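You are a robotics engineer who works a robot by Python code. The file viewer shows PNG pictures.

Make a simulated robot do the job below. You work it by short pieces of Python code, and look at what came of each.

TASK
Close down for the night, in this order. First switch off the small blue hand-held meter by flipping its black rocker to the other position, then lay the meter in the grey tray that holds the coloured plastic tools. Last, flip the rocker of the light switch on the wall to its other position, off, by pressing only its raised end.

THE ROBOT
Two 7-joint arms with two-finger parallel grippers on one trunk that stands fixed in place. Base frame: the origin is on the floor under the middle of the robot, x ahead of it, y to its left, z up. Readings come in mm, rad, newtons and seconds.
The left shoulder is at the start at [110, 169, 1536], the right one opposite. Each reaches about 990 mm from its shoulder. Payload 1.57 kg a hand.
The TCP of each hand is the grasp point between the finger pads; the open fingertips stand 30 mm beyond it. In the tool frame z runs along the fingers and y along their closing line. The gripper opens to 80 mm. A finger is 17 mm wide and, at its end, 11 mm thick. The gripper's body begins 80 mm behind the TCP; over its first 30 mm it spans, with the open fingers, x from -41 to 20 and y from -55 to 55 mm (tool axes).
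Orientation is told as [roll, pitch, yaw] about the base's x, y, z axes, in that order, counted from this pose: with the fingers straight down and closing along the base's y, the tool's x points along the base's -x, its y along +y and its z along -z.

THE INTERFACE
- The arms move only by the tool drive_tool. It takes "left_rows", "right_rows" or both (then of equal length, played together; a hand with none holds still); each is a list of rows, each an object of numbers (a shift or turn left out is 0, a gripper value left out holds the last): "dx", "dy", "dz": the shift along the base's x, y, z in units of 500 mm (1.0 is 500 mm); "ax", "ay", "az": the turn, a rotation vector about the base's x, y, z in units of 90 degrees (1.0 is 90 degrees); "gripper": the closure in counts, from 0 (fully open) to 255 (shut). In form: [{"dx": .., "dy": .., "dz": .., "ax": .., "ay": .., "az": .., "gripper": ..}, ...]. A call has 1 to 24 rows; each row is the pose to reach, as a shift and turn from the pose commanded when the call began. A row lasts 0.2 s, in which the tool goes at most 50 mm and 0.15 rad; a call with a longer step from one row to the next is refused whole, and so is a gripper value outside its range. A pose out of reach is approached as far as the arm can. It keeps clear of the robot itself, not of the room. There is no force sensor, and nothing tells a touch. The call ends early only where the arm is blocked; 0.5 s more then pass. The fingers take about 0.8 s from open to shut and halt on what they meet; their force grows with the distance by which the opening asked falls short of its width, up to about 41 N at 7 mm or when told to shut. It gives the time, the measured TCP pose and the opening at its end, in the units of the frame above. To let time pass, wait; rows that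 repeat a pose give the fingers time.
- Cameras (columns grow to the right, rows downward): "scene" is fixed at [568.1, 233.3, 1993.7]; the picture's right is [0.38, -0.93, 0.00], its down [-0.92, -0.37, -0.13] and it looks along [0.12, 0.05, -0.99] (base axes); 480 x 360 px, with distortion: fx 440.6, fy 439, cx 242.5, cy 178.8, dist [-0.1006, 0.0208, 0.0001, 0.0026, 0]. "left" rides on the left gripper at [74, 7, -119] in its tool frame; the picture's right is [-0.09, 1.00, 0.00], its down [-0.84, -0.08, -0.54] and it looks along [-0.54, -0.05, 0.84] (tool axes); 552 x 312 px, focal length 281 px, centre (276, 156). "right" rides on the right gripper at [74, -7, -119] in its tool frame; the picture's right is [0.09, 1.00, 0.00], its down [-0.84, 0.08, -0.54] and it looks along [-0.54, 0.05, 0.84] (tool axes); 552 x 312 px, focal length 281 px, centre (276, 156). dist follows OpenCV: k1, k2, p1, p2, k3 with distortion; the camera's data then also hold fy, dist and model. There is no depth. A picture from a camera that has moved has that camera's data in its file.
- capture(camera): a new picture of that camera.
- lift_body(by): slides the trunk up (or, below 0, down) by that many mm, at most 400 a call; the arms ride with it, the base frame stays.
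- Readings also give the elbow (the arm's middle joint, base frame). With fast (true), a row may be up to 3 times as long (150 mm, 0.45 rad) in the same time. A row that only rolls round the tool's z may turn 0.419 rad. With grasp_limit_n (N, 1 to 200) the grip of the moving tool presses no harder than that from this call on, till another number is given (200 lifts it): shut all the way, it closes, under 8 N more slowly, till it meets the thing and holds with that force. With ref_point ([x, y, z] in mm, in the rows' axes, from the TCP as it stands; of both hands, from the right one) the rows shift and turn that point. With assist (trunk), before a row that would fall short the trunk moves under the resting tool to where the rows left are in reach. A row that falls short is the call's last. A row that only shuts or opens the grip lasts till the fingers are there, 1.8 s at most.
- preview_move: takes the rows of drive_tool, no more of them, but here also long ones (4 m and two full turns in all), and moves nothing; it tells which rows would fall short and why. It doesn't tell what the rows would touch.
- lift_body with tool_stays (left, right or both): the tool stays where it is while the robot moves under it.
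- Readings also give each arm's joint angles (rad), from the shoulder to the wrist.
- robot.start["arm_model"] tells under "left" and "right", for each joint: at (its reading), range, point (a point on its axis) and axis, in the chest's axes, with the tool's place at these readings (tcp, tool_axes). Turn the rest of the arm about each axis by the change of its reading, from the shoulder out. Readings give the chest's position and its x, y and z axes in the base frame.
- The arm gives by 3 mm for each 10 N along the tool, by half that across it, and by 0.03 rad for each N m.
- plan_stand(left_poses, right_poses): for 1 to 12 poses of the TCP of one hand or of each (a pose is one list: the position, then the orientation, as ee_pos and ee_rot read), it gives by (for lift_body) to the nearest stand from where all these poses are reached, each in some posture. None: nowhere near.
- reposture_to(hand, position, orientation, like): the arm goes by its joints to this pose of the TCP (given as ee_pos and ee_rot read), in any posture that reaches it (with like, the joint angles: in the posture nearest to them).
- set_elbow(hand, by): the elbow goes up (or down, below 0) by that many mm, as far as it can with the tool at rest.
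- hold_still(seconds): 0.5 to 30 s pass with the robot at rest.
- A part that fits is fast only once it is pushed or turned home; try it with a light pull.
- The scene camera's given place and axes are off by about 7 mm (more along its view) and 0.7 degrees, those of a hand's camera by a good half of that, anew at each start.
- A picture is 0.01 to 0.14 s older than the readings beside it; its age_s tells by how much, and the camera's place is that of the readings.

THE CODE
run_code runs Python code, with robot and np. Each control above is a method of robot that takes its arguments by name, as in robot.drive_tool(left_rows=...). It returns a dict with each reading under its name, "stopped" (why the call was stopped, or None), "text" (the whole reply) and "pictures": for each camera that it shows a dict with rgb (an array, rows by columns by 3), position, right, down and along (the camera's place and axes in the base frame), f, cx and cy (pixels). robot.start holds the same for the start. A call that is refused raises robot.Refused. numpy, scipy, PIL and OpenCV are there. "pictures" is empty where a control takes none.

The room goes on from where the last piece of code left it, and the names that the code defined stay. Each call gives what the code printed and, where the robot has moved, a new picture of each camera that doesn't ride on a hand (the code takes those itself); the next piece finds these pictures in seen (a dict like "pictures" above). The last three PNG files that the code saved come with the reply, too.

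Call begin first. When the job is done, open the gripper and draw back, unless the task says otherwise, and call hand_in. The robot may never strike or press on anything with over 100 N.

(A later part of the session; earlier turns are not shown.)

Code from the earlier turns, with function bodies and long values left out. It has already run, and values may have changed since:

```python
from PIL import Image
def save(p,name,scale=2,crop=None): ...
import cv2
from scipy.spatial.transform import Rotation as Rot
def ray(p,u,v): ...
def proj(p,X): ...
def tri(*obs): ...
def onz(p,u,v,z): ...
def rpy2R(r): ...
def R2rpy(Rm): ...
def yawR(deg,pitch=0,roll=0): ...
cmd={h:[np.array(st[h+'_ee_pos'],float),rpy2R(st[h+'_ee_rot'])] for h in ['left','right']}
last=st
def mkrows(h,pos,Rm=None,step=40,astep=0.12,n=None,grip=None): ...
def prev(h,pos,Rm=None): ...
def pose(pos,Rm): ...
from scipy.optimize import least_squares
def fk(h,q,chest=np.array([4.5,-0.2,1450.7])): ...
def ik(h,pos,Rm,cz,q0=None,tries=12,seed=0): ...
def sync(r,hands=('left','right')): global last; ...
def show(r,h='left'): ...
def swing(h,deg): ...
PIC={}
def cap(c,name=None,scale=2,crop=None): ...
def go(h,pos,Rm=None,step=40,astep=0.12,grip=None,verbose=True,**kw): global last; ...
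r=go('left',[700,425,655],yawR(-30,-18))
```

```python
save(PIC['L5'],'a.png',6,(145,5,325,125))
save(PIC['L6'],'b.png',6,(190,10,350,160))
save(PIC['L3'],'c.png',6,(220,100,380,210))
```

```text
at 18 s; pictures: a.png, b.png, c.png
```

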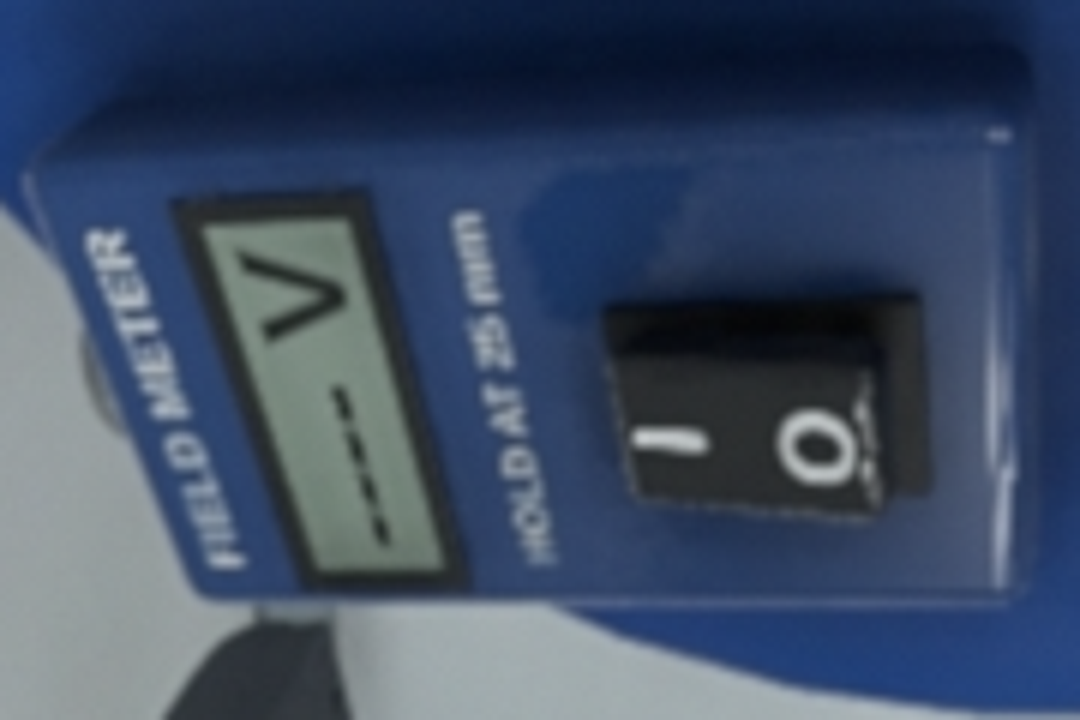

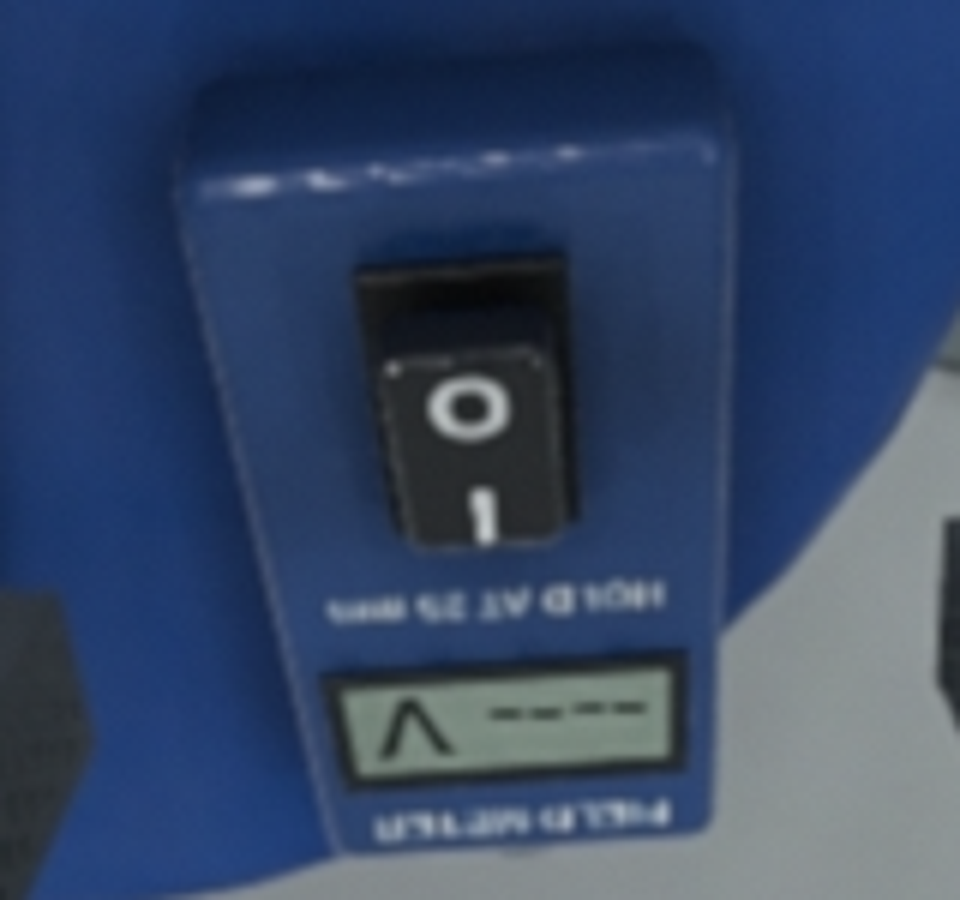

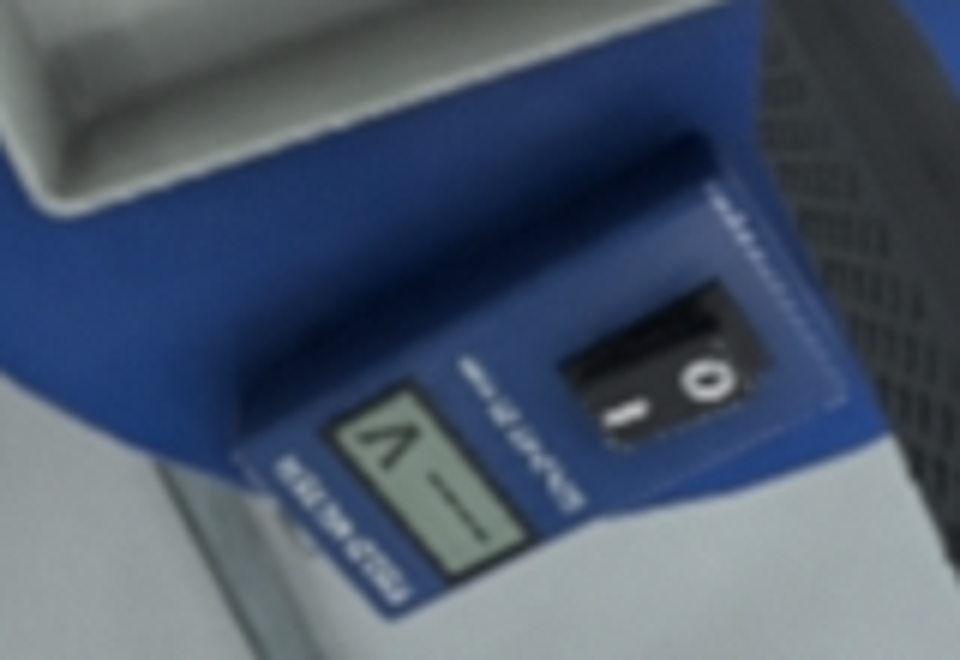

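```python
def Z(o,s=6): return lambda u,v:(o[0]+u/s,o[1]+v/s)
z4,z5,z6,z3=Z((190,40)),Z((145,5)),Z((190,10)),Z((220,100));h2=Z((0,0),2)
OBS={
'O':{'L4':z4(670,441),'L5':z5(817,448),'L6':z6(469,408),'L3':z3(708,380),'L2':h2(640,217)},
'I':{'L4':z4(564,497),'L5':z5(670,440),'L6':z6(484,517),'L3':z3(627,414)},
'd1':{'L4':z4(257,484),'L5':z5(347,219),'L6':z6(343,687),'L3':z3(405,391)},
'd2':{'L4':z4(173,547),'L5':z5(202,224),'L6':z6(361,777),'L3':z3(336,431)},
'd3':{'L4':z4(385,716),'L5':z5(318,571),'L6':z6(669,759),'L3':z3(455,576)},
'd4':{'L4':z4(471,662),'L5':z5(444,569),'L6':z6(670,668),'L3':z3(523,539)},
'b1':{'L4':z4(679,287),'L5':z5(920,296),'L6':z6(356,268),'L3':z3(718,282)},
'b2':{'L4':z4(776,408),'L5':z5(932,494),'L6':z6(566,259),'L3':z3(772,366)},
'b3':{'L4':z4(465,433),'L5':z5(605,306),'L3':z3(559,366)},
'tc1':{'L2':h2(487,171),'L3':h2(459,268),'L4':h2(258,164)},
'g1':{'L3':h2(527,147),'L6':h2(232,163),'L2':h2(534,87)},
'g2':{'L3':h2(492,166),'L6':h2(253,209),'L2':h2(510,100)},
'g3':{'L3':h2(466,42),'L6':h2(76,162),'L2':h2(494,12)},
'g4':{'L3':h2(427,67),'L6':h2(111,214),'L2':h2(467,28)},
'y1':{'L3':h2(588,142),'L6':h2(235,97),'L2':h2(577,82)},
'y2':{'L3':h2(631,135),'L6':h2(230,35),'L2':h2(606,77)},
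}
def corr(p,c):
    M=np.array([p['right'],p['down'],p['along']]).T
    q=dict(p);q['position']=p['position']+M@c[:3]
    M2=M@Rot.from_rotvec(c[3:6]).as_matrix()
    q['right'],q['down'],q['along']=M2.T
    return q
def ba(OBS,extra=None):
    names=list(OBS)
    X0=np.array([tri(*[(PIC[k],*uv) for k,uv in OBS[n].items()])[0] for n in names])
    views=sorted({k for n in names for k in OBS[n]})
    def res(x):
        c=x[:6];V=x[6:6+6*len(views)].reshape(-1,6);X=x[6+6*len(views):].reshape(-1,3)
        cp={k:corr(PIC[k],c+V[i]) for i,k in enumerate(views)}
        o=[c[:3]/3,c[3:]/0.006,(V[:,:3]/0.4).ravel(),(V[:,3:]/0.0015).ravel()]
        for n,Xi in zip(names,X):
            for k,uv in OBS[n].items(): o.append((proj(cp[k],Xi)[0]-uv)/0.4)
        if extra: o.append(extra(c))
        return np.concatenate(o)
    o=least_squares(res,np.r_[np.zeros(6+6*len(views)),X0.ravel()],x_scale='jac')
    cov=np.linalg.inv(o.jac.T@o.jac);sd=np.sqrt(np.diag(cov))
    X=o.x[6+6*len(views):].reshape(-1,3)
    print('corr',o.x[:3],np.degrees(o.x[3:6]),'sd',sd[:3],np.degrees(sd[3:6]),'rms',np.sqrt(np.mean(o.fun**2)))
    for n,a,b,s in zip(names,X0,X,sd[6+6*len(views):].reshape(-1,3)): print(n,a.round(1),b.round(1),s.round(1))
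    return o.x[:6],dict(zip(names,X))
CL,PT=ba(OBS)
```

```text
corr [1.673 5.148 2.853] [ 0.07   0.028 -0.392] sd [0.718 1.801 1.619] [0.165 0.163 0.266] rms 0.6192958829771767
O [702.6 421.4 588.8] [702.9 422.5 597. ] [0.6 0.6 2.5]
I [717.9 412.6 585.8] [717.3 414.2 594.4] [0.6 0.6 2.5]
d1 [737.  374.6 576.1] [736.2 377.8 584.7] [0.7 0.6 2.6]
d2 [751.3 365.7 577.4] [750.3 369.2 585.5] [0.8 0.7 2.6]
d3 [774.9 404.6 577.3] [772.3 406.7 585.9] [0.9 0.7 2.6]
d4 [760.6 413.7 576. ] [758.2 415.4 584.9] [0.9 0.6 2.6]
b1 [688.2 417.1 576.8] [688.6 418.2 585.6] [0.6 0.6 2.6]
b2 [700.1 436.9 577.5] [699.8 437.2 586.9] [0.6 0.6 2.6]
b3 [716.9 397.8 580.3] [717.2 400.4 587.1] [1.2 0.7 3.1]
tc1 [717.7 298.4 589.4] [720.4 302.2 594.5] [1.  0.8 2.7]
g1 [653.6 308.4 556.2] [656.8 311.4 563.8] [0.7 0.8 2.7]
g2 [670.4 295.4 557.7] [673.8 298.7 565. ] [0.7 0.8 2.7]
g3 [618.8 262.7 558.7] [622.8 266.4 566.2] [0.9 0.9 2.7]
g4 [637.  249.3 561.2] [641.3 253.2 568.2] [0.9 0.9 2.7]
y1 [637.5 336.1 557.1] [641.2 338.4 564.7] [0.7 0.7 2.7]
y2 [624.9 354.6 556.7] [628.5 356.4 564.6] [0.7 0.7 2.7]
at 18 s; pictures: none, as the robot has not moved
```

```python
def grip(h,g,n=1,**kw):
    global last
    r=robot.drive_tool(**{h+'_rows':[{'gripper':g}]*n},**kw);last=r;show(r,h);return r
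def toolpt(r,h,v): return np.array(r[h+'_ee_pos'])+rpy2R(r[h+'_ee_rot'])@np.array(v,float)
p=PIC['L6']
for v in [(8.5,-40,30),(-8.5,-40,30),(8.5,40,30),(-8.5,40,30)]:
    X=toolpt(last,'left',v);print(v,proj(p,X)*2,proj(corr(p,CL),X)*2)
save(p,'a.png',6,(160,80,400,170))
grip('left',255)
p=cap('left','L7')
for v in [(8.5,0,30),(-8.5,0,30),(8.5,-11,30),(8.5,11,30)]:
    X=toolpt(last,'left',v);print(v,proj(p,X)*2,proj(corr(p,CL),X)*2)
save(p,'b.png',8,(220,60,340,170))
```

```text
(8.5, -40, 30) [[409.051 231.385]] [[401.034 211.497]]
(-8.5, -40, 30) [[421.924 282.207]] [[414.207 264.322]]
(8.5, 40, 30) [[687.866 207.132]] [[684.839 188.253]]
(-8.5, 40, 30) [[685.772 260.548]] [[682.545 243.695]]
left stopped None t 19.0 pos [699.3, 426.0, 654.9] rot [ -0.3 -18.2 -29.8] open 0.1 q [0.942, 0.562, -0.272, 0.061, 0.314, -0.569, -0.841] elbow [443.5 404.9 877.2] chest [2.4, 0.7, 893.7]
(8.5, 0, 30) [[552.033 218.977]] [[546.525 199.464]]
(-8.5, 0, 30) [[557.308 271.56 ]] [[551.849 254.085]]
(8.5, -11, 30) [[513.532 222.314]] [[507.332 202.66 ]]
(8.5, 11, 30) [[590.805 215.617]] [[585.998 196.245]]
at 19 s; pictures: scene, a.png, L7.png, b.png
```

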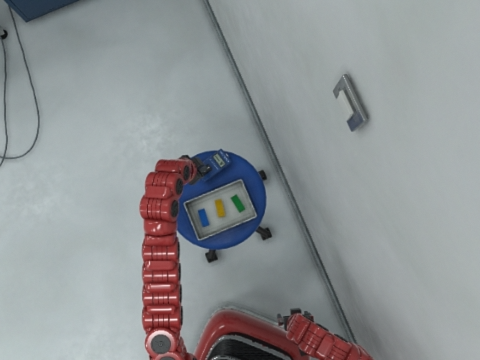

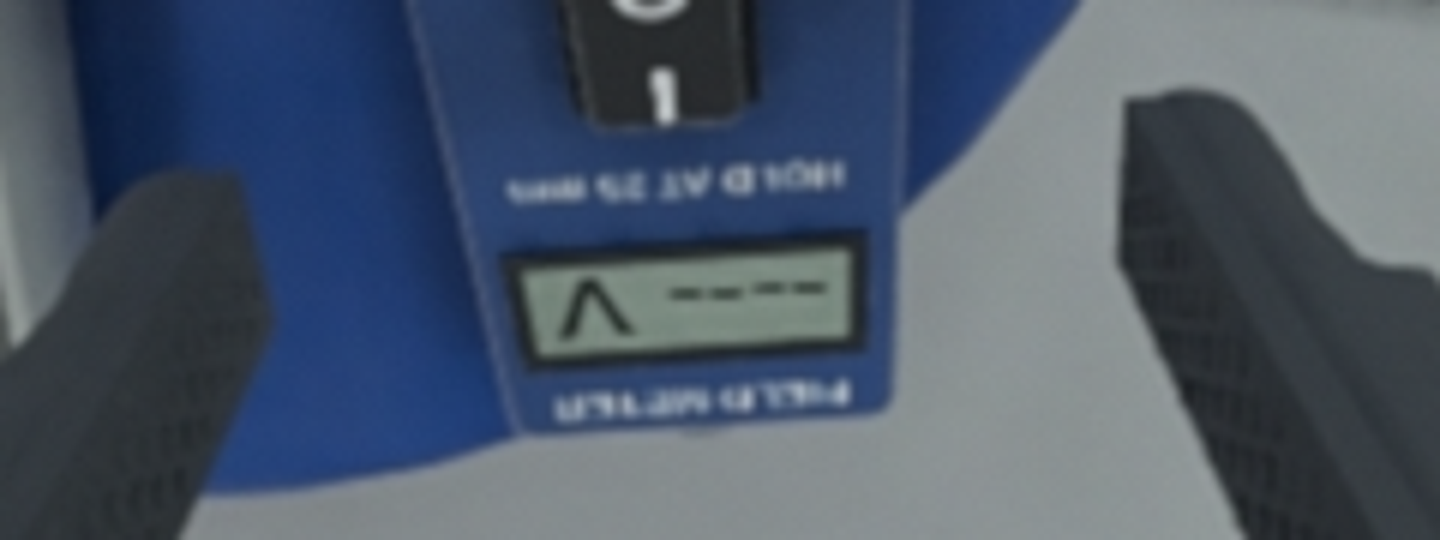

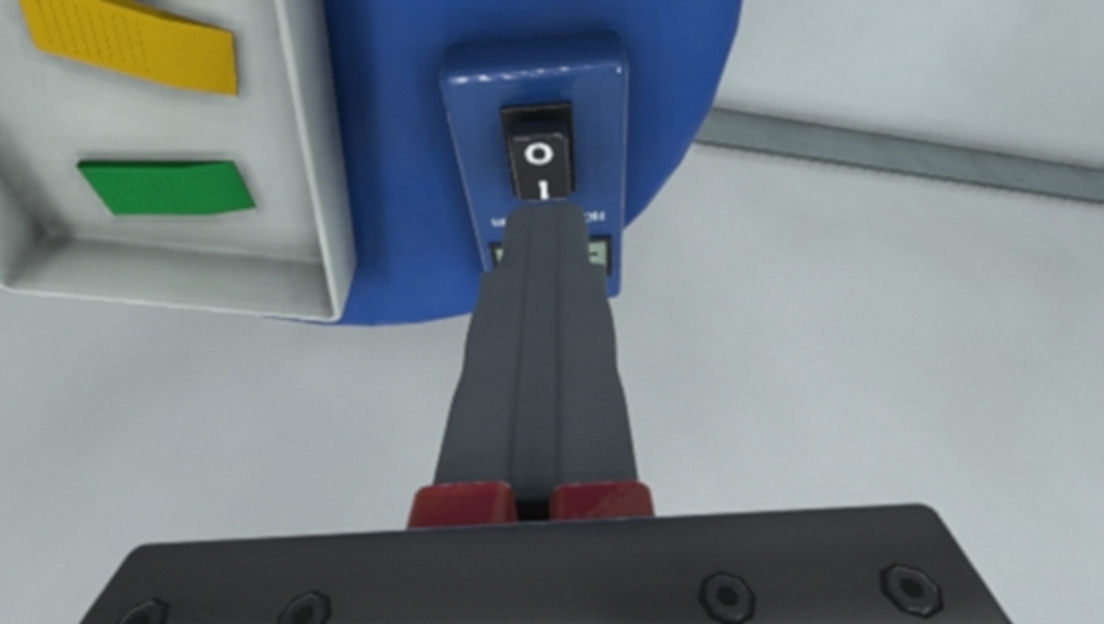

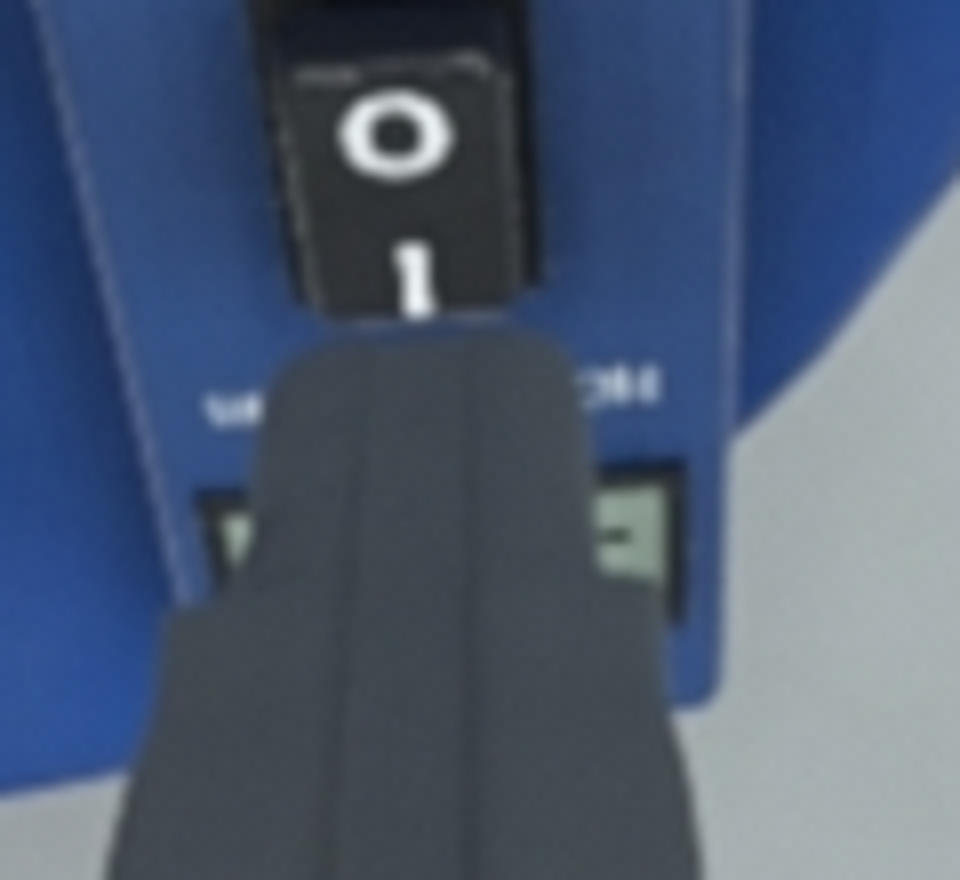

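```python
pref=PIC['L7'];rref=last
def extra(c):
    p=corr(pref,c);o=[]
    for x,(a,b) in [(8.5,((200,109),(347.5,96.7))),(-8.5,((205.3,133.7),(346.3,123.7)))]:
        pr=proj(p,[toolpt(rref,'left',(x,-41,30)),toolpt(rref,'left',(x,41,30))])
        o+=list((pr.mean(0)-(np.array(a)+b)/2)/1.0)
        d=pr[1]-pr[0];e=np.array(b)-a
        o.append((np.arctan2(d[1],d[0])-np.arctan2(e[1],e[0]))/0.006)
    return np.array(o)
CL,PT=ba(OBS,extra)
print(extra(CL))
ax=(PT['d2']+PT['d3']-PT['b1']-PT['b2'])/2;print(ax,np.degrees(np.arctan2(ax[1],ax[0])))
w=PT['d3']+PT['d4']-PT['d1']-PT['d2'];print(np.degrees(np.arctan2(w[1],w[0]))-90)
```

```text
corr [2.126 3.525 3.573] [-0.01  -0.046 -0.414] sd [0.545 0.67  1.229] [0.15  0.138 0.173] rms 0.6263322235743115
O [702.6 421.4 588.8] [702.9 422.5 594.9] [0.6 0.4 1.1]
I [717.9 412.6 585.8] [717.4 414.2 592.3] [0.6 0.4 1.1]
d1 [737.  374.6 576.1] [736.3 377.7 582.7] [0.7 0.5 1.2]
d2 [751.3 365.7 577.4] [750.4 369.1 583.6] [0.7 0.5 1.2]
d3 [774.9 404.6 577.3] [772.5 406.7 583.9] [0.9 0.5 1.2]
d4 [760.6 413.7 576. ] [758.4 415.4 582.9] [0.8 0.5 1.2]
b1 [688.2 417.1 576.8] [688.6 418.3 583.5] [0.6 0.4 1.1]
b2 [700.1 436.9 577.5] [699.8 437.3 584.8] [0.6 0.5 1.1]
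b3 [716.9 397.8 580.3] [717.2 400.4 585.1] [1.2 0.6 2.1]
tc1 [717.7 298.4 589.4] [720.3 301.9 592.7] [0.9 0.6 1.5]
g1 [653.6 308.4 556.2] [656.6 311.1 561.8] [0.7 0.6 1.2]
g2 [670.4 295.4 557.7] [673.6 298.5 563.1] [0.7 0.7 1.3]
g3 [618.8 262.7 558.7] [622.5 266.1 564.3] [0.8 0.7 1.3]
g4 [637.  249.3 561.2] [641.  252.9 566.4] [0.7 0.7 1.3]
y1 [637.5 336.1 557.1] [641.  338.2 562.7] [0.7 0.6 1.2]
y2 [624.9 354.6 556.7] [628.2 356.3 562.5] [0.7 0.6 1.2]
[ 0.052 -0.946  0.403  0.604  0.512 -0.818]
[ 67.261 -39.904  -0.385] -30.67952329499039
-30.377126991910025
at 19 s; pictures: none, as the robot has not moved
```

```python
myaw=-30.5
mu=np.array([np.cos(np.radians(myaw)),np.sin(np.radians(myaw)),0]);mv=np.array([-mu[1],mu[0],0])
Rp=yawR(myaw,-20)
EDGE=np.array([8.5,0,30.])
pp=PT['O']-1.2*mu
def tcp_for(pt,Rm,off=EDGE): return np.array(pt)-Rm@off
prev('left',tcp_for(pp+[0,0,-7],Rp),Rp)
r=go('left',tcp_for(pp+[0,0,8],Rp),Rp,step=10)
print('edge',toolpt(r,'left',EDGE),'target',pp)
p=cap('left','L8')
print('O pred',proj(corr(p,CL),PT['O']), (proj(corr(p,CL),PT['O'])-[220,50])*8)
save(p,'b.png',8,(220,50,340,160))
```

```text
every row is in reach
left stopped None t 20.1 pos [699.1, 424.3, 633.9] rot [ -0.3 -20.2 -30.5] open 0.1 q [0.984, 0.527, -0.295, 0.087, 0.291, -0.569, -0.857] elbow [436.6 407.  848.6] chest [2.4, 0.7, 893.7]
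   err [-0.855 -0.012 -0.088] 0.007
edge [701.045 422.944 602.809] target [701.914 423.159 594.89 ]
O pred [[270.779  95.444]] [[406.228 363.551]]
at 20 s; pictures: scene, L8.png, b.png
```

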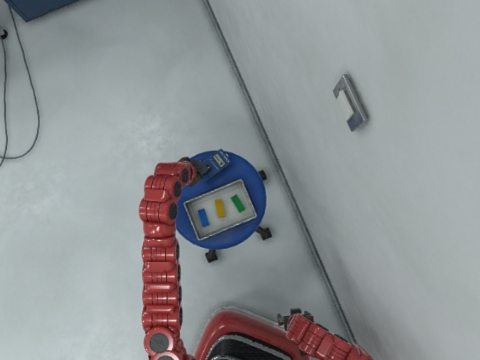

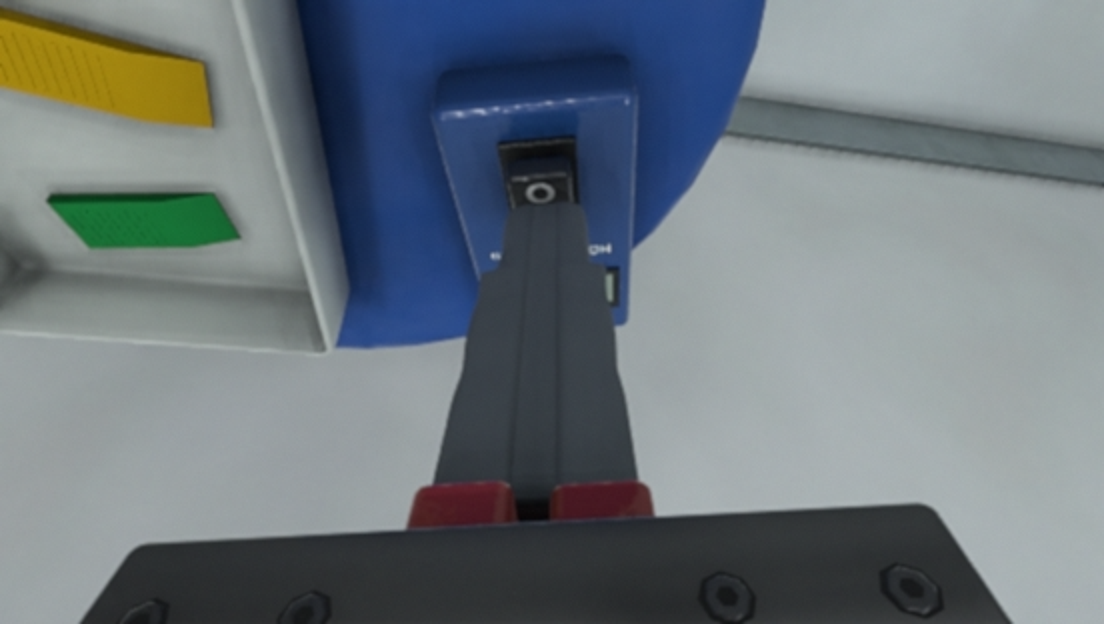

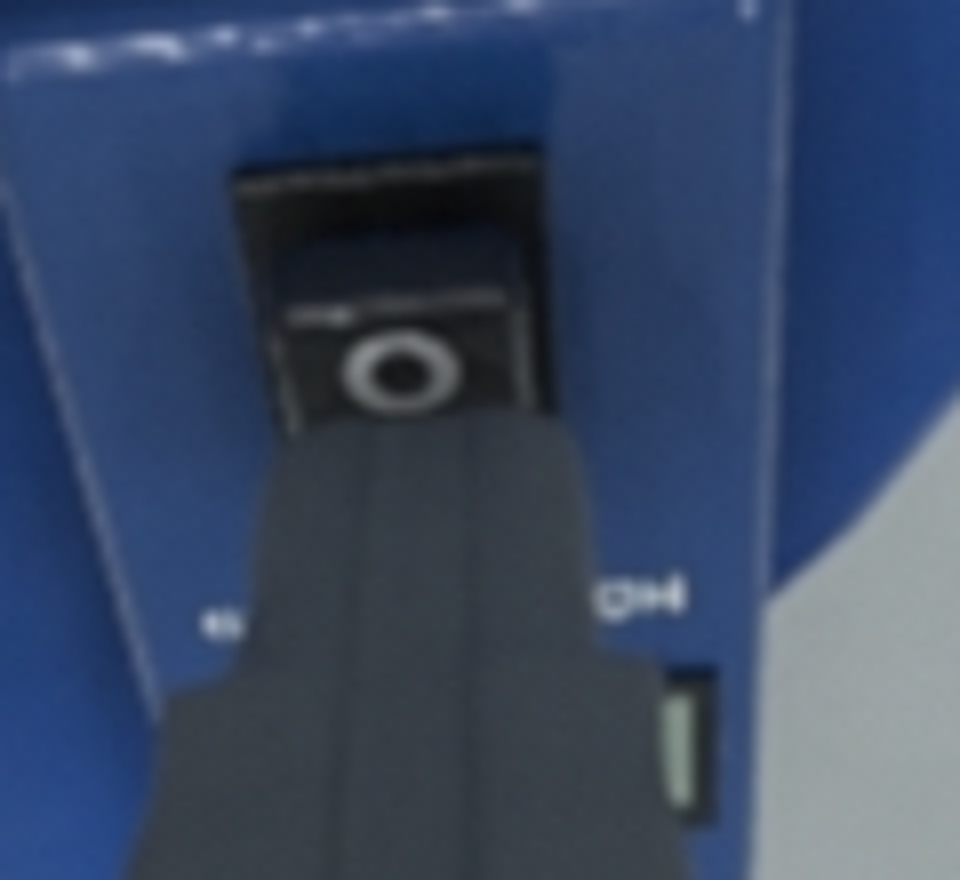

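```python
pp2=pp-0.8*mv+0.7*mu
def tile(ims,name,cols=3):
    w,h=ims[0].size;rows=(len(ims)+cols-1)//cols
    T=Image.new('RGB',(w*cols,h*rows))
    for i,im in enumerate(ims): T.paste(im,((i%cols)*w,(i//cols)*h))
    T.save(name)
def crop(p,box,s): 
    im=Image.fromarray(np.asarray(p['rgb']).astype(np.uint8)).crop(box);return im.resize((im.width*s,im.height*s),Image.BICUBIC)
ims=[]
for dz in [3,0,-2]:
    r=go('left',tcp_for(pp2+[0,0,dz],Rp),Rp,step=2,verbose=False)
    print(dz,'edge',toolpt(r,'left',EDGE)-pp,r['left_ee_rot'],r['stopped'])
    ims.append(crop(cap('left'),(230,55,330,170),5))
tile(ims,'a.png')
```

```text
3 edge [-0.269  1.385  2.519] [-0.006, -0.352, -0.533] None
0 edge [-0.243 -1.733  1.021] [-0.006, -0.353, -0.534] None
-2 edge [-0.193 -0.495 -2.283] [-0.006, -0.351, -0.531] None
at 23 s; pictures: scene, a.png
```

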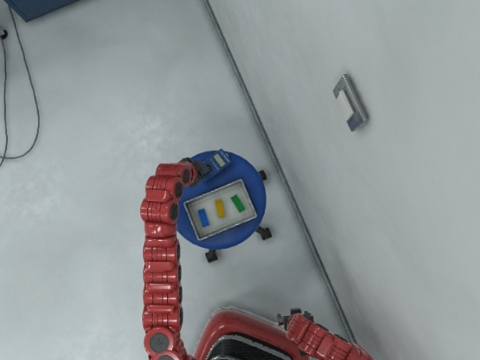

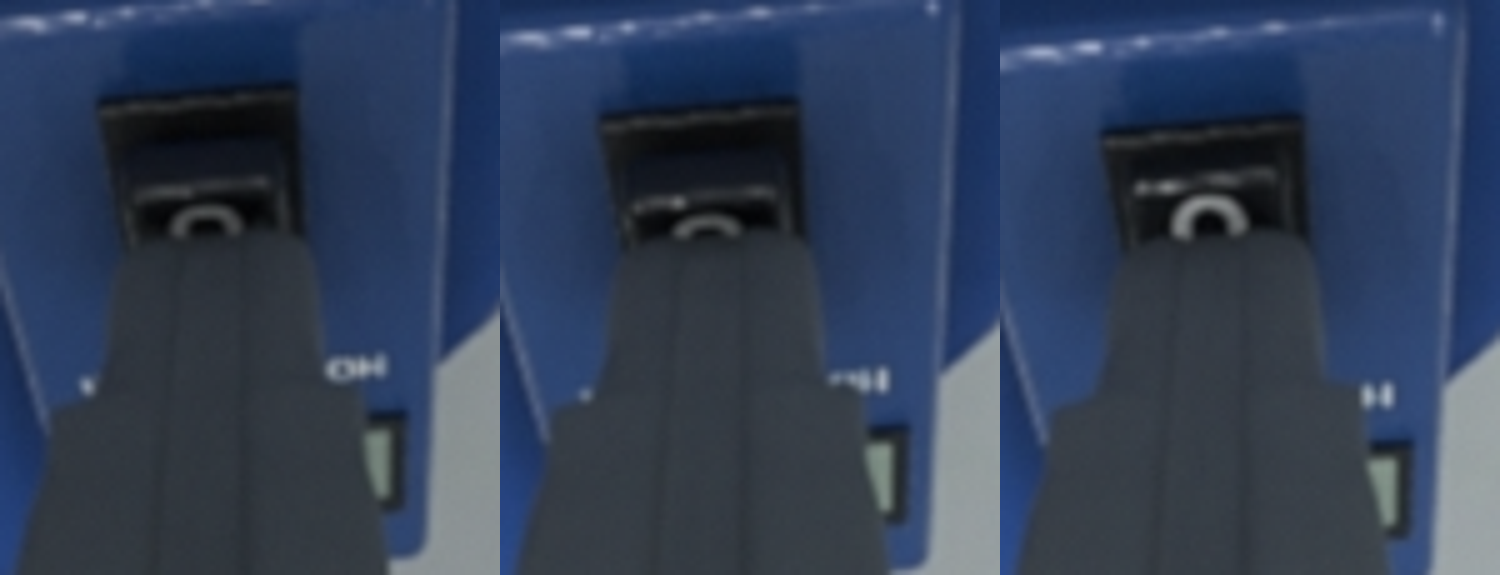

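```python
r=go('left',tcp_for(pp2+[0,0,30],Rp),Rp,step=10)
grip('left',0)
cap('left','L9')
r=go('left',[700,425,655],yawR(60,-10,-10))
p=cap('left','L10')
tile([crop(PIC['L5'],(145,5,325,125),4),crop(p,(145,5,325,125),4)],'a.png',2)
```

```text
left stopped None t 24.0 pos [700.0, 423.8, 655.7] rot [ -0.3 -20.3 -30.4] open 0.1 q [0.969, 0.539, -0.281, 0.093, 0.314, -0.585, -0.843] elbow [441.1 406.4 862.1] chest [2.3, 0.7, 893.7]
   err [-0.152  0.532 -0.288] 0.007
left stopped None t 25.2 pos [700.2, 423.8, 656.3] rot [ -0.5 -20.2 -30.4] open 80.1 q [0.965, 0.539, -0.279, 0.091, 0.318, -0.585, -0.845] elbow [441.1 406.4 862.1] chest [2.4, 0.8, 893.7]
left stopped None t 28.4 pos [699.4, 425.9, 655.4] rot [-10.4 -10.1  60.1] open 80.1 q [1.042, 0.552, -0.408, 0.086, 0.056, -0.571, 0.829] elbow [447.9 371.5 872.9] chest [1.7, 1.1, 894.8]
   err [-0.6  0.9  0.4] 0.008
at 28 s; pictures: scene, L9.png, L10.png, a.png
```

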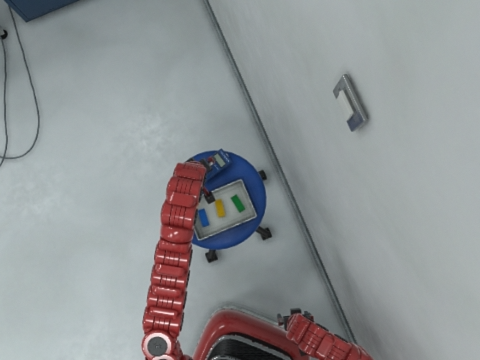

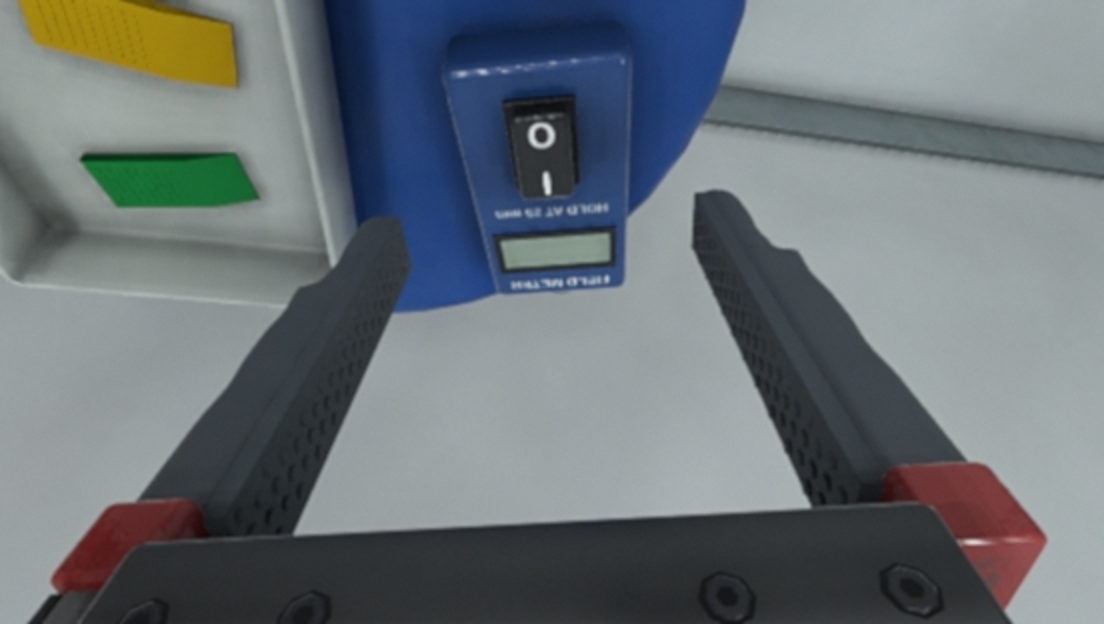

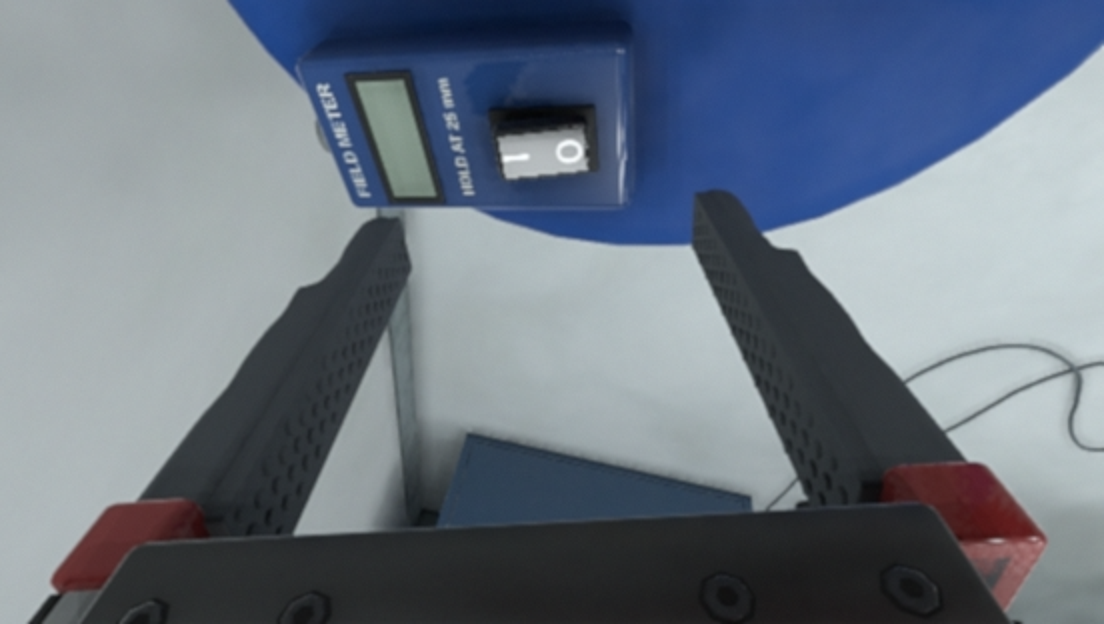

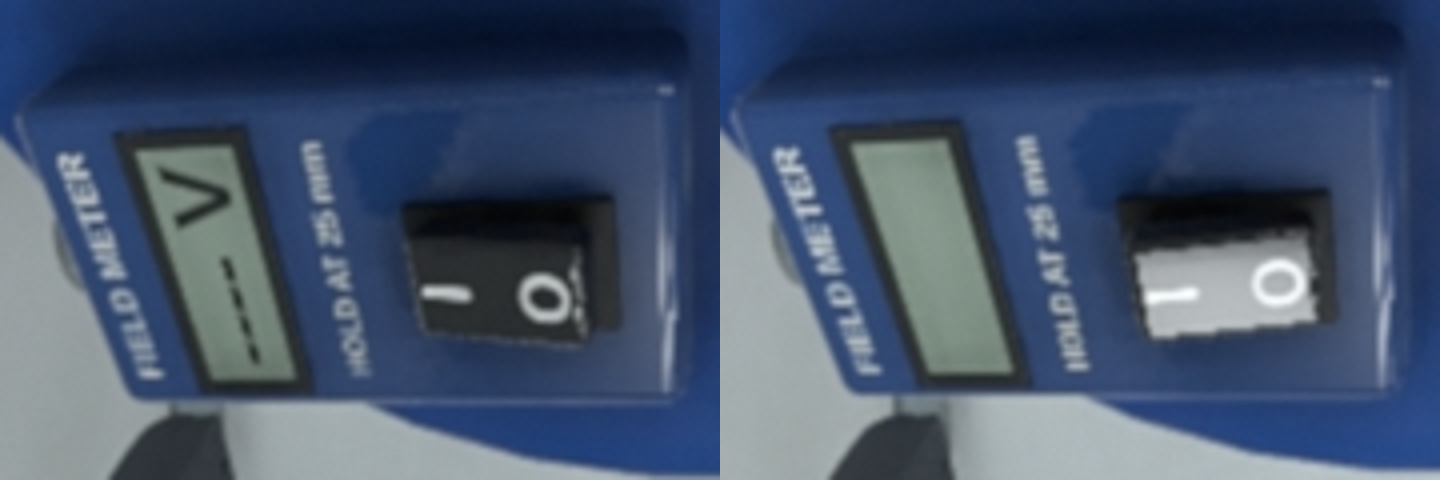

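```python
r=go('left',[620,345,690],yawR(45,0))
cap('left','L11')
r=go('left',[605,340,680],yawR(-45,0))
cap('left','L12')
```

```text
left stopped None t 29.4 pos [619.0, 346.1, 690.6] rot [-0.5 -0.3 45.2] open 80.1 q [1.229, 0.595, -0.569, 0.11, 0.223, -0.695, 0.803] elbow [423.6 350.3 908.6] chest [1.5, 0.9, 894.8]
   err [-1.   1.1  0.6] 0.01
left stopped None t 32.8 pos [604.5, 340.4, 679.9] rot [ -0.5  -0.2 -45. ] open 80.1 q [1.333, 0.607, -0.63, 0.099, 0.276, -0.677, -0.745] elbow [409.8 349.8 902.3] chest [1.6, 1.0, 894.8]
   err [-0.5  0.4 -0.1] 0.01
at 33 s; pictures: scene, L11.png, L12.png
```

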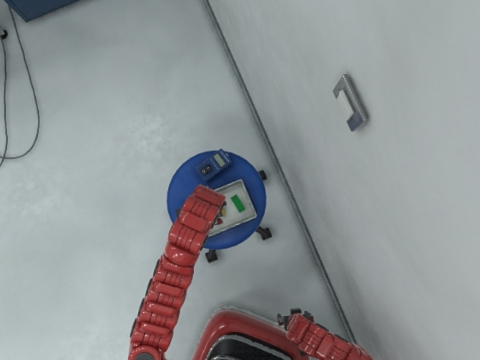

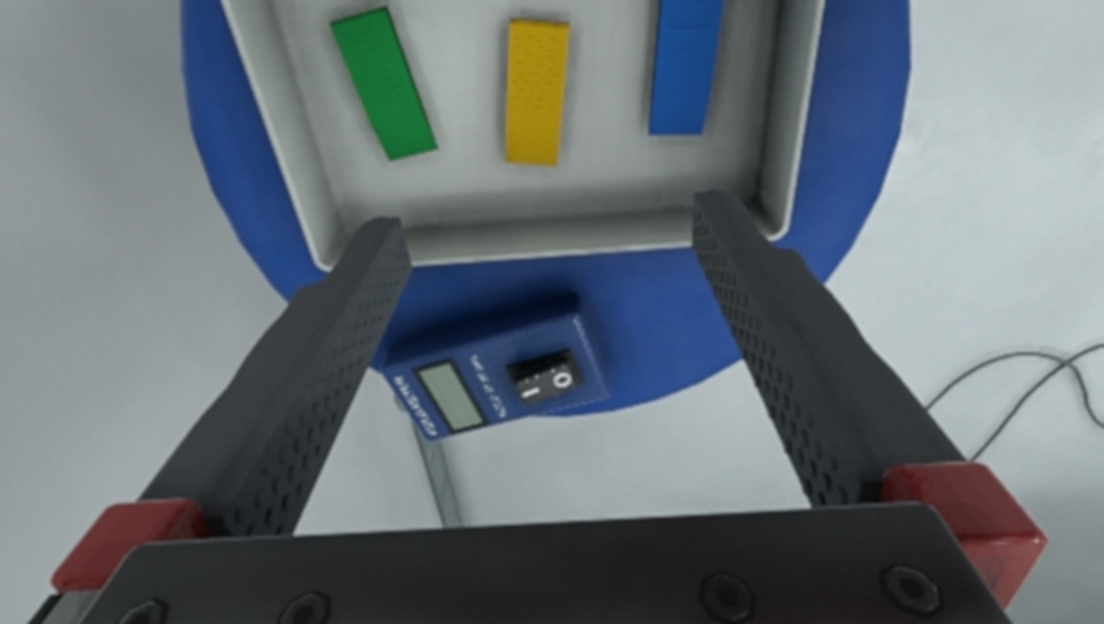

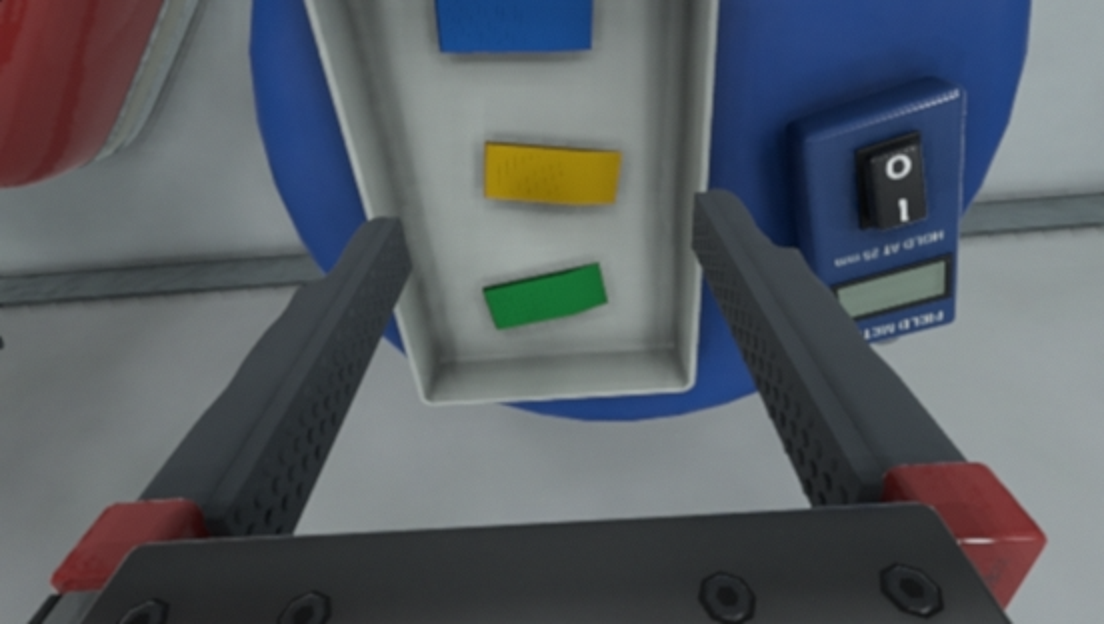

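```python
r=go('left',[590,320,715],yawR(40,3))
cap('left','L13')
C=lambda k: corr(PIC[k],CL)
def T(**kw): 
    X,e=tri(*[(C(k),u/2,v/2) for k,(u,v) in kw.items()]);return X.round(1),e
print('tc1',T(L3=(459,268),L4=(258,164),L11=(325,268),L12=(690,388)))
print('tc2',T(L3=(853,140),L11=(783,238),L2=(752,78)))
print('tc4',T(L3=(324,8),L12=(427,402),L6=(0,287)))
print('g1',T(L3=(527,147),L11=(437,148),L12=(598,263),L6=(232,163)))
print('g2',T(L3=(492,166),L11=(390,160),L12=(607,302),L6=(253,209)))
print('g3',T(L3=(466,42),L11=(387,7),L12=(484,290),L6=(76,162)))
print('g4',T(L3=(427,67),L11=(331,25),L12=(497,329),L6=(111,214)))
print('y1',T(L3=(588,142),L11=(506,161),L12=(615,203),L6=(235,97)))
print('y2',T(L3=(631,135),L11=(557,166),L12=(621,152),L6=(230,35)))
print('y3',T(L3=(569,21),L11=(510,21),L12=(485,197)))
print('y4',T(L3=(619,12),L11=(570,25),L12=(486,143)))
print('b1',T(L3=(707,83),L11=(649,134),L12=(591,48)))
print('b2',T(L3=(754,70),L11=(702,134),L2=(689,32)))
def ortho(p,z,c,yaw,W,H,s=4):
    u=np.array([np.cos(np.radians(yaw)),np.sin(np.radians(yaw)),0]);v=np.array([-u[1],u[0],0])
    a,b=np.meshgrid((np.arange(W*s)+.5)/s-W/2,H/2-(np.arange(H*s)+.5)/s)
    X=np.array([c[0],c[1],z])+a[...,None]*u+b[...,None]*v-p['position']
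    zz=X@p['along'];x=(X@p['right'])/zz;y=(X@p['down'])/zz
    if 'dist' in p:
        k=p['dist'];r2=x*x+y*y;f=1+k[0]*r2+k[1]*r2*r2;x,y=x*f+2*k[2]*x*y+k[3]*(r2+2*x*x),y*f+k[2]*(r2+2*y*y)+2*k[3]*x*y
    im=cv2.remap(np.asarray(p['rgb']).astype(np.uint8),(x*p['f']+p['cx']-.5).astype('f4'),(y*p.get('fy',p['f'])+p['cy']-.5).astype('f4'),cv2.INTER_CUBIC)
    return im
def grid(im,W,H,s,st=20):
    im=im.copy()
    for a in range(-(W//2//st)*st,W//2+1,st):
        x=int((a+W/2)*s);cv2.line(im,(x,0),(x,8),(255,0,0),1);cv2.putText(im,str(a),(x-10,22),0,0.4,(255,255,0),1)
        for b in range(-(H//2//st)*st,H//2+1,st): cv2.circle(im,(x,int((H/2-b)*s)),1,(255,0,0),-1)
    for b in range(-(H//2//st)*st,H//2+1,st):
        y=int((H/2-b)*s);cv2.putText(im,str(b),(2,y+4),0,0.4,(255,255,0),1)
    return Image.fromarray(im)
grid(ortho(C('L13'),562,(612,330),-45,280,280),280,280,4).save('a.png')
grid(ortho(C('L13'),593,(612,330),-45,280,280),280,280,4).save('b.png')
```

```text
left stopped None t 35.4 pos [594.4, 324.6, 705.2] rot [-0.8  2.  20.7] open 80.1 q [1.342, 0.642, -0.627, 0.101, 0.414, -0.695, 0.454] elbow [406.9 348.3 928.8] chest [1.5, 1.0, 894.8]
   err [ 4.4  4.6 -9.8] 0.336
tc1 (array([721.5, 301.5, 592.3]), [0.7, 1.5, 0.6, 2.2])
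tc2 (array([582.3, 442.6, 590.2]), [0.6, 0.6, 1.1])
tc4 (array([631.6, 211.4, 593.1]), [1.1, 2.0, 1.0])
g1 (array([657. , 310.3, 561.2]), [0.4, 0.9, 1.1, 0.1])
g2 (array([674.3, 297.5, 562.5]), [1.1, 0.9, 1.3, 0.4])
g3 (array([623.1, 265. , 563.8]), [0.1, 1.0, 1.8, 1.0])
g4 (array([641.5, 252. , 566.3]), [0.9, 0.7, 1.2, 0.1])
y1 (array([641.6, 337.4, 562. ]), [0.8, 1.2, 1.7, 0.1])
y2 (array([628.5, 355.8, 561.9]), [0.2, 1.0, 1.0, 0.1])
y3 (array([595.7, 304.2, 565.7]), [0.8, 0.9, 1.3])
y4 (array([582.4, 323. , 564.2]), [0.6, 1.3, 1.2])
b1 (array([591.9, 377.3, 560.4]), [0.7, 0.8, 1.4])
b2 (array([577. , 397.2, 553.2]), [0.4, 0.5, 0.7])
at 35 s; pictures: scene, L13.png, a.png, b.png
```

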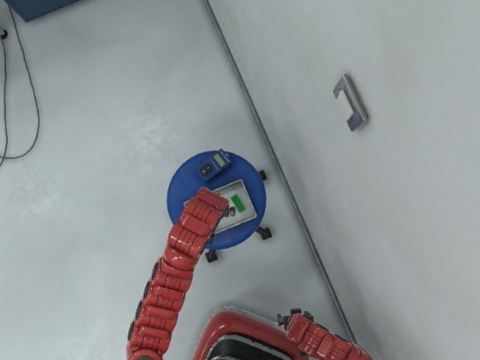

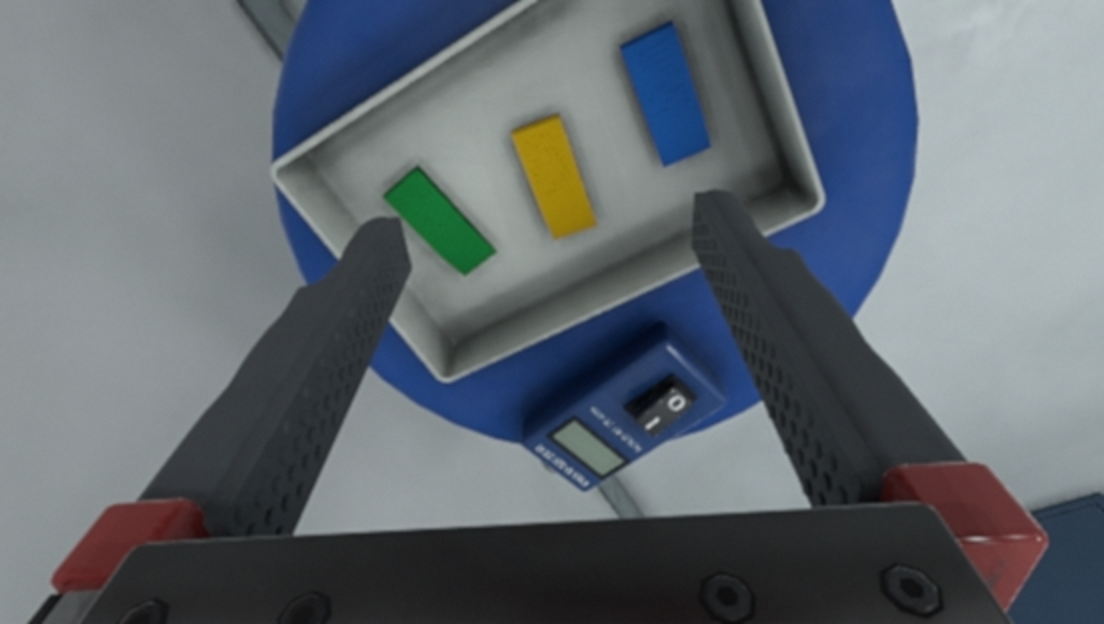

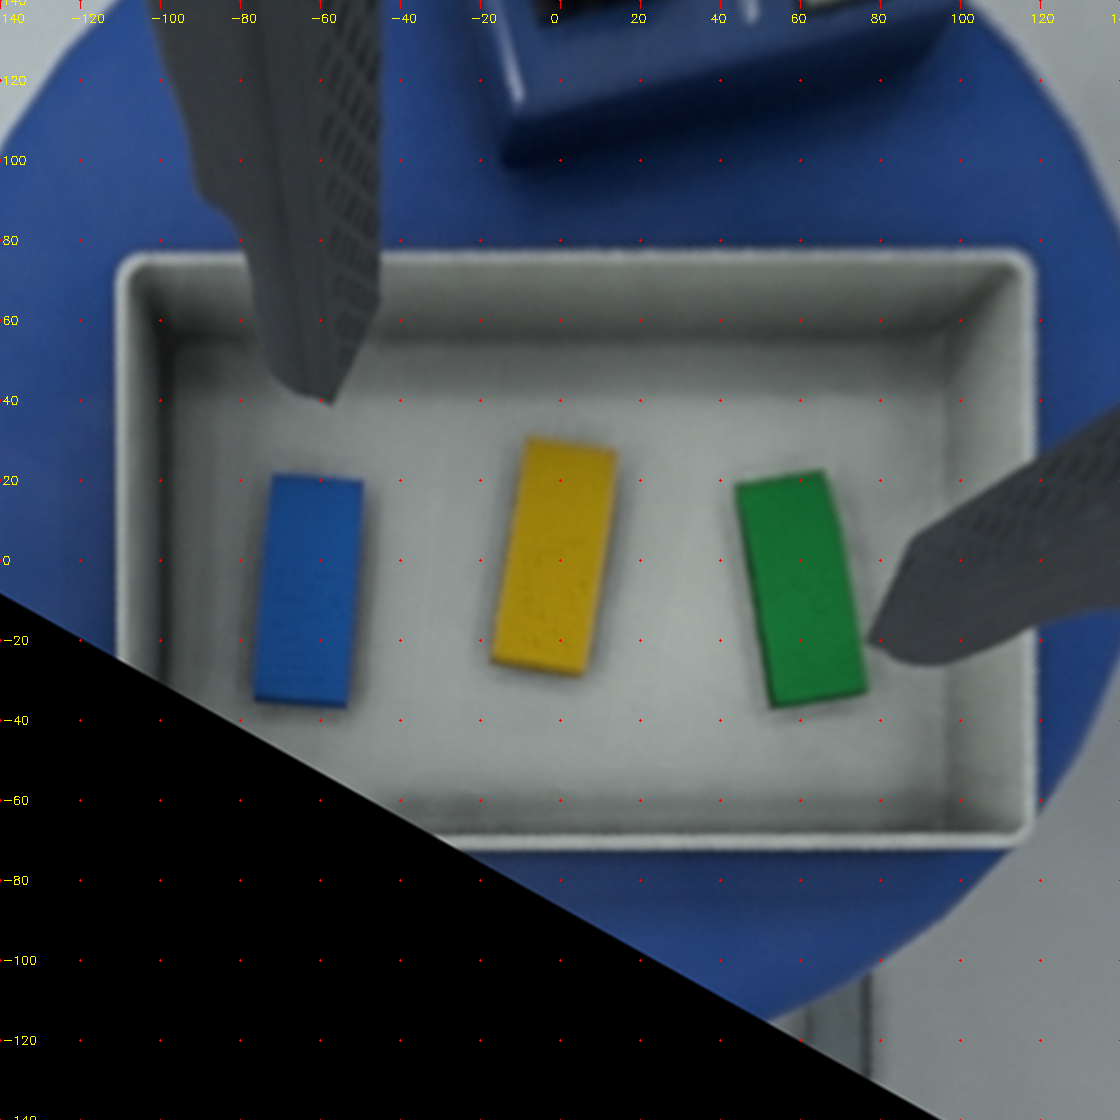

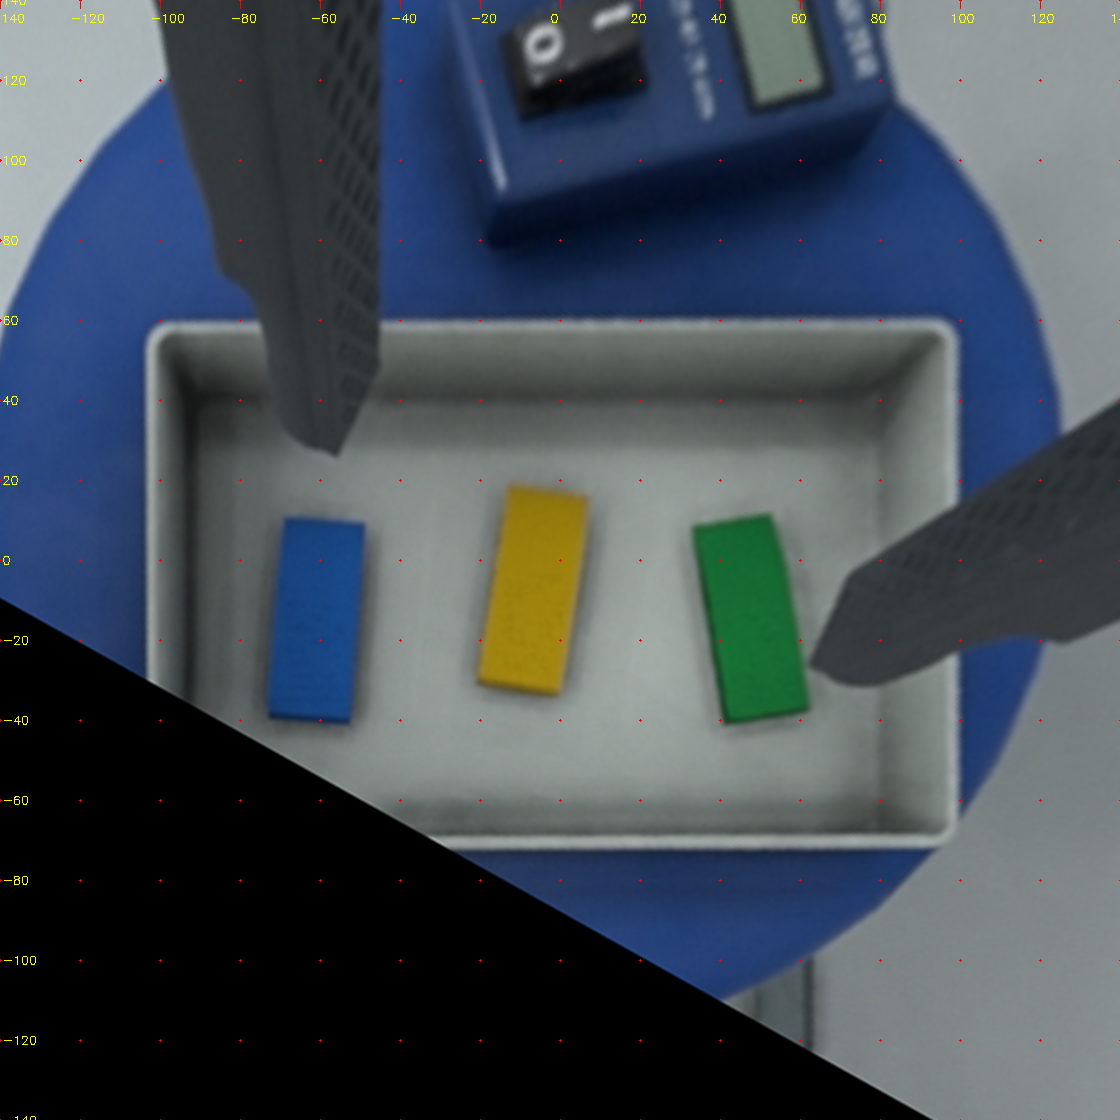

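```python
sync(last,('left',))
mc=np.array([729,407.5])
ims=[grid(ortho(C(k),583.5,mc,myaw,160,120),160,120,4,10) for k in ['L10','L9','L12','L4']]
tile(ims,'a.png',2)
ims=[grid(ortho(C(k),557,mc,myaw,160,120),160,120,4,10) for k in ['L10','L9','L12','L13']]
tile(ims,'b.png',2)
for pit in [-20,-25,-30,-35]:
    Rg=yawR(myaw,pit)
    print(pit);prev('left',[725,410,592],Rg);prev('left',[725,410,670],Rg)
```

```text
-20
every row is in reach
every row is in reach
-25
every row is in reach
every row is in reach
-30
every row is in reach
every row is in reach
-35
every row is in reach
every row is in reach
at 35 s; pictures: scene, a.png, b.png
```

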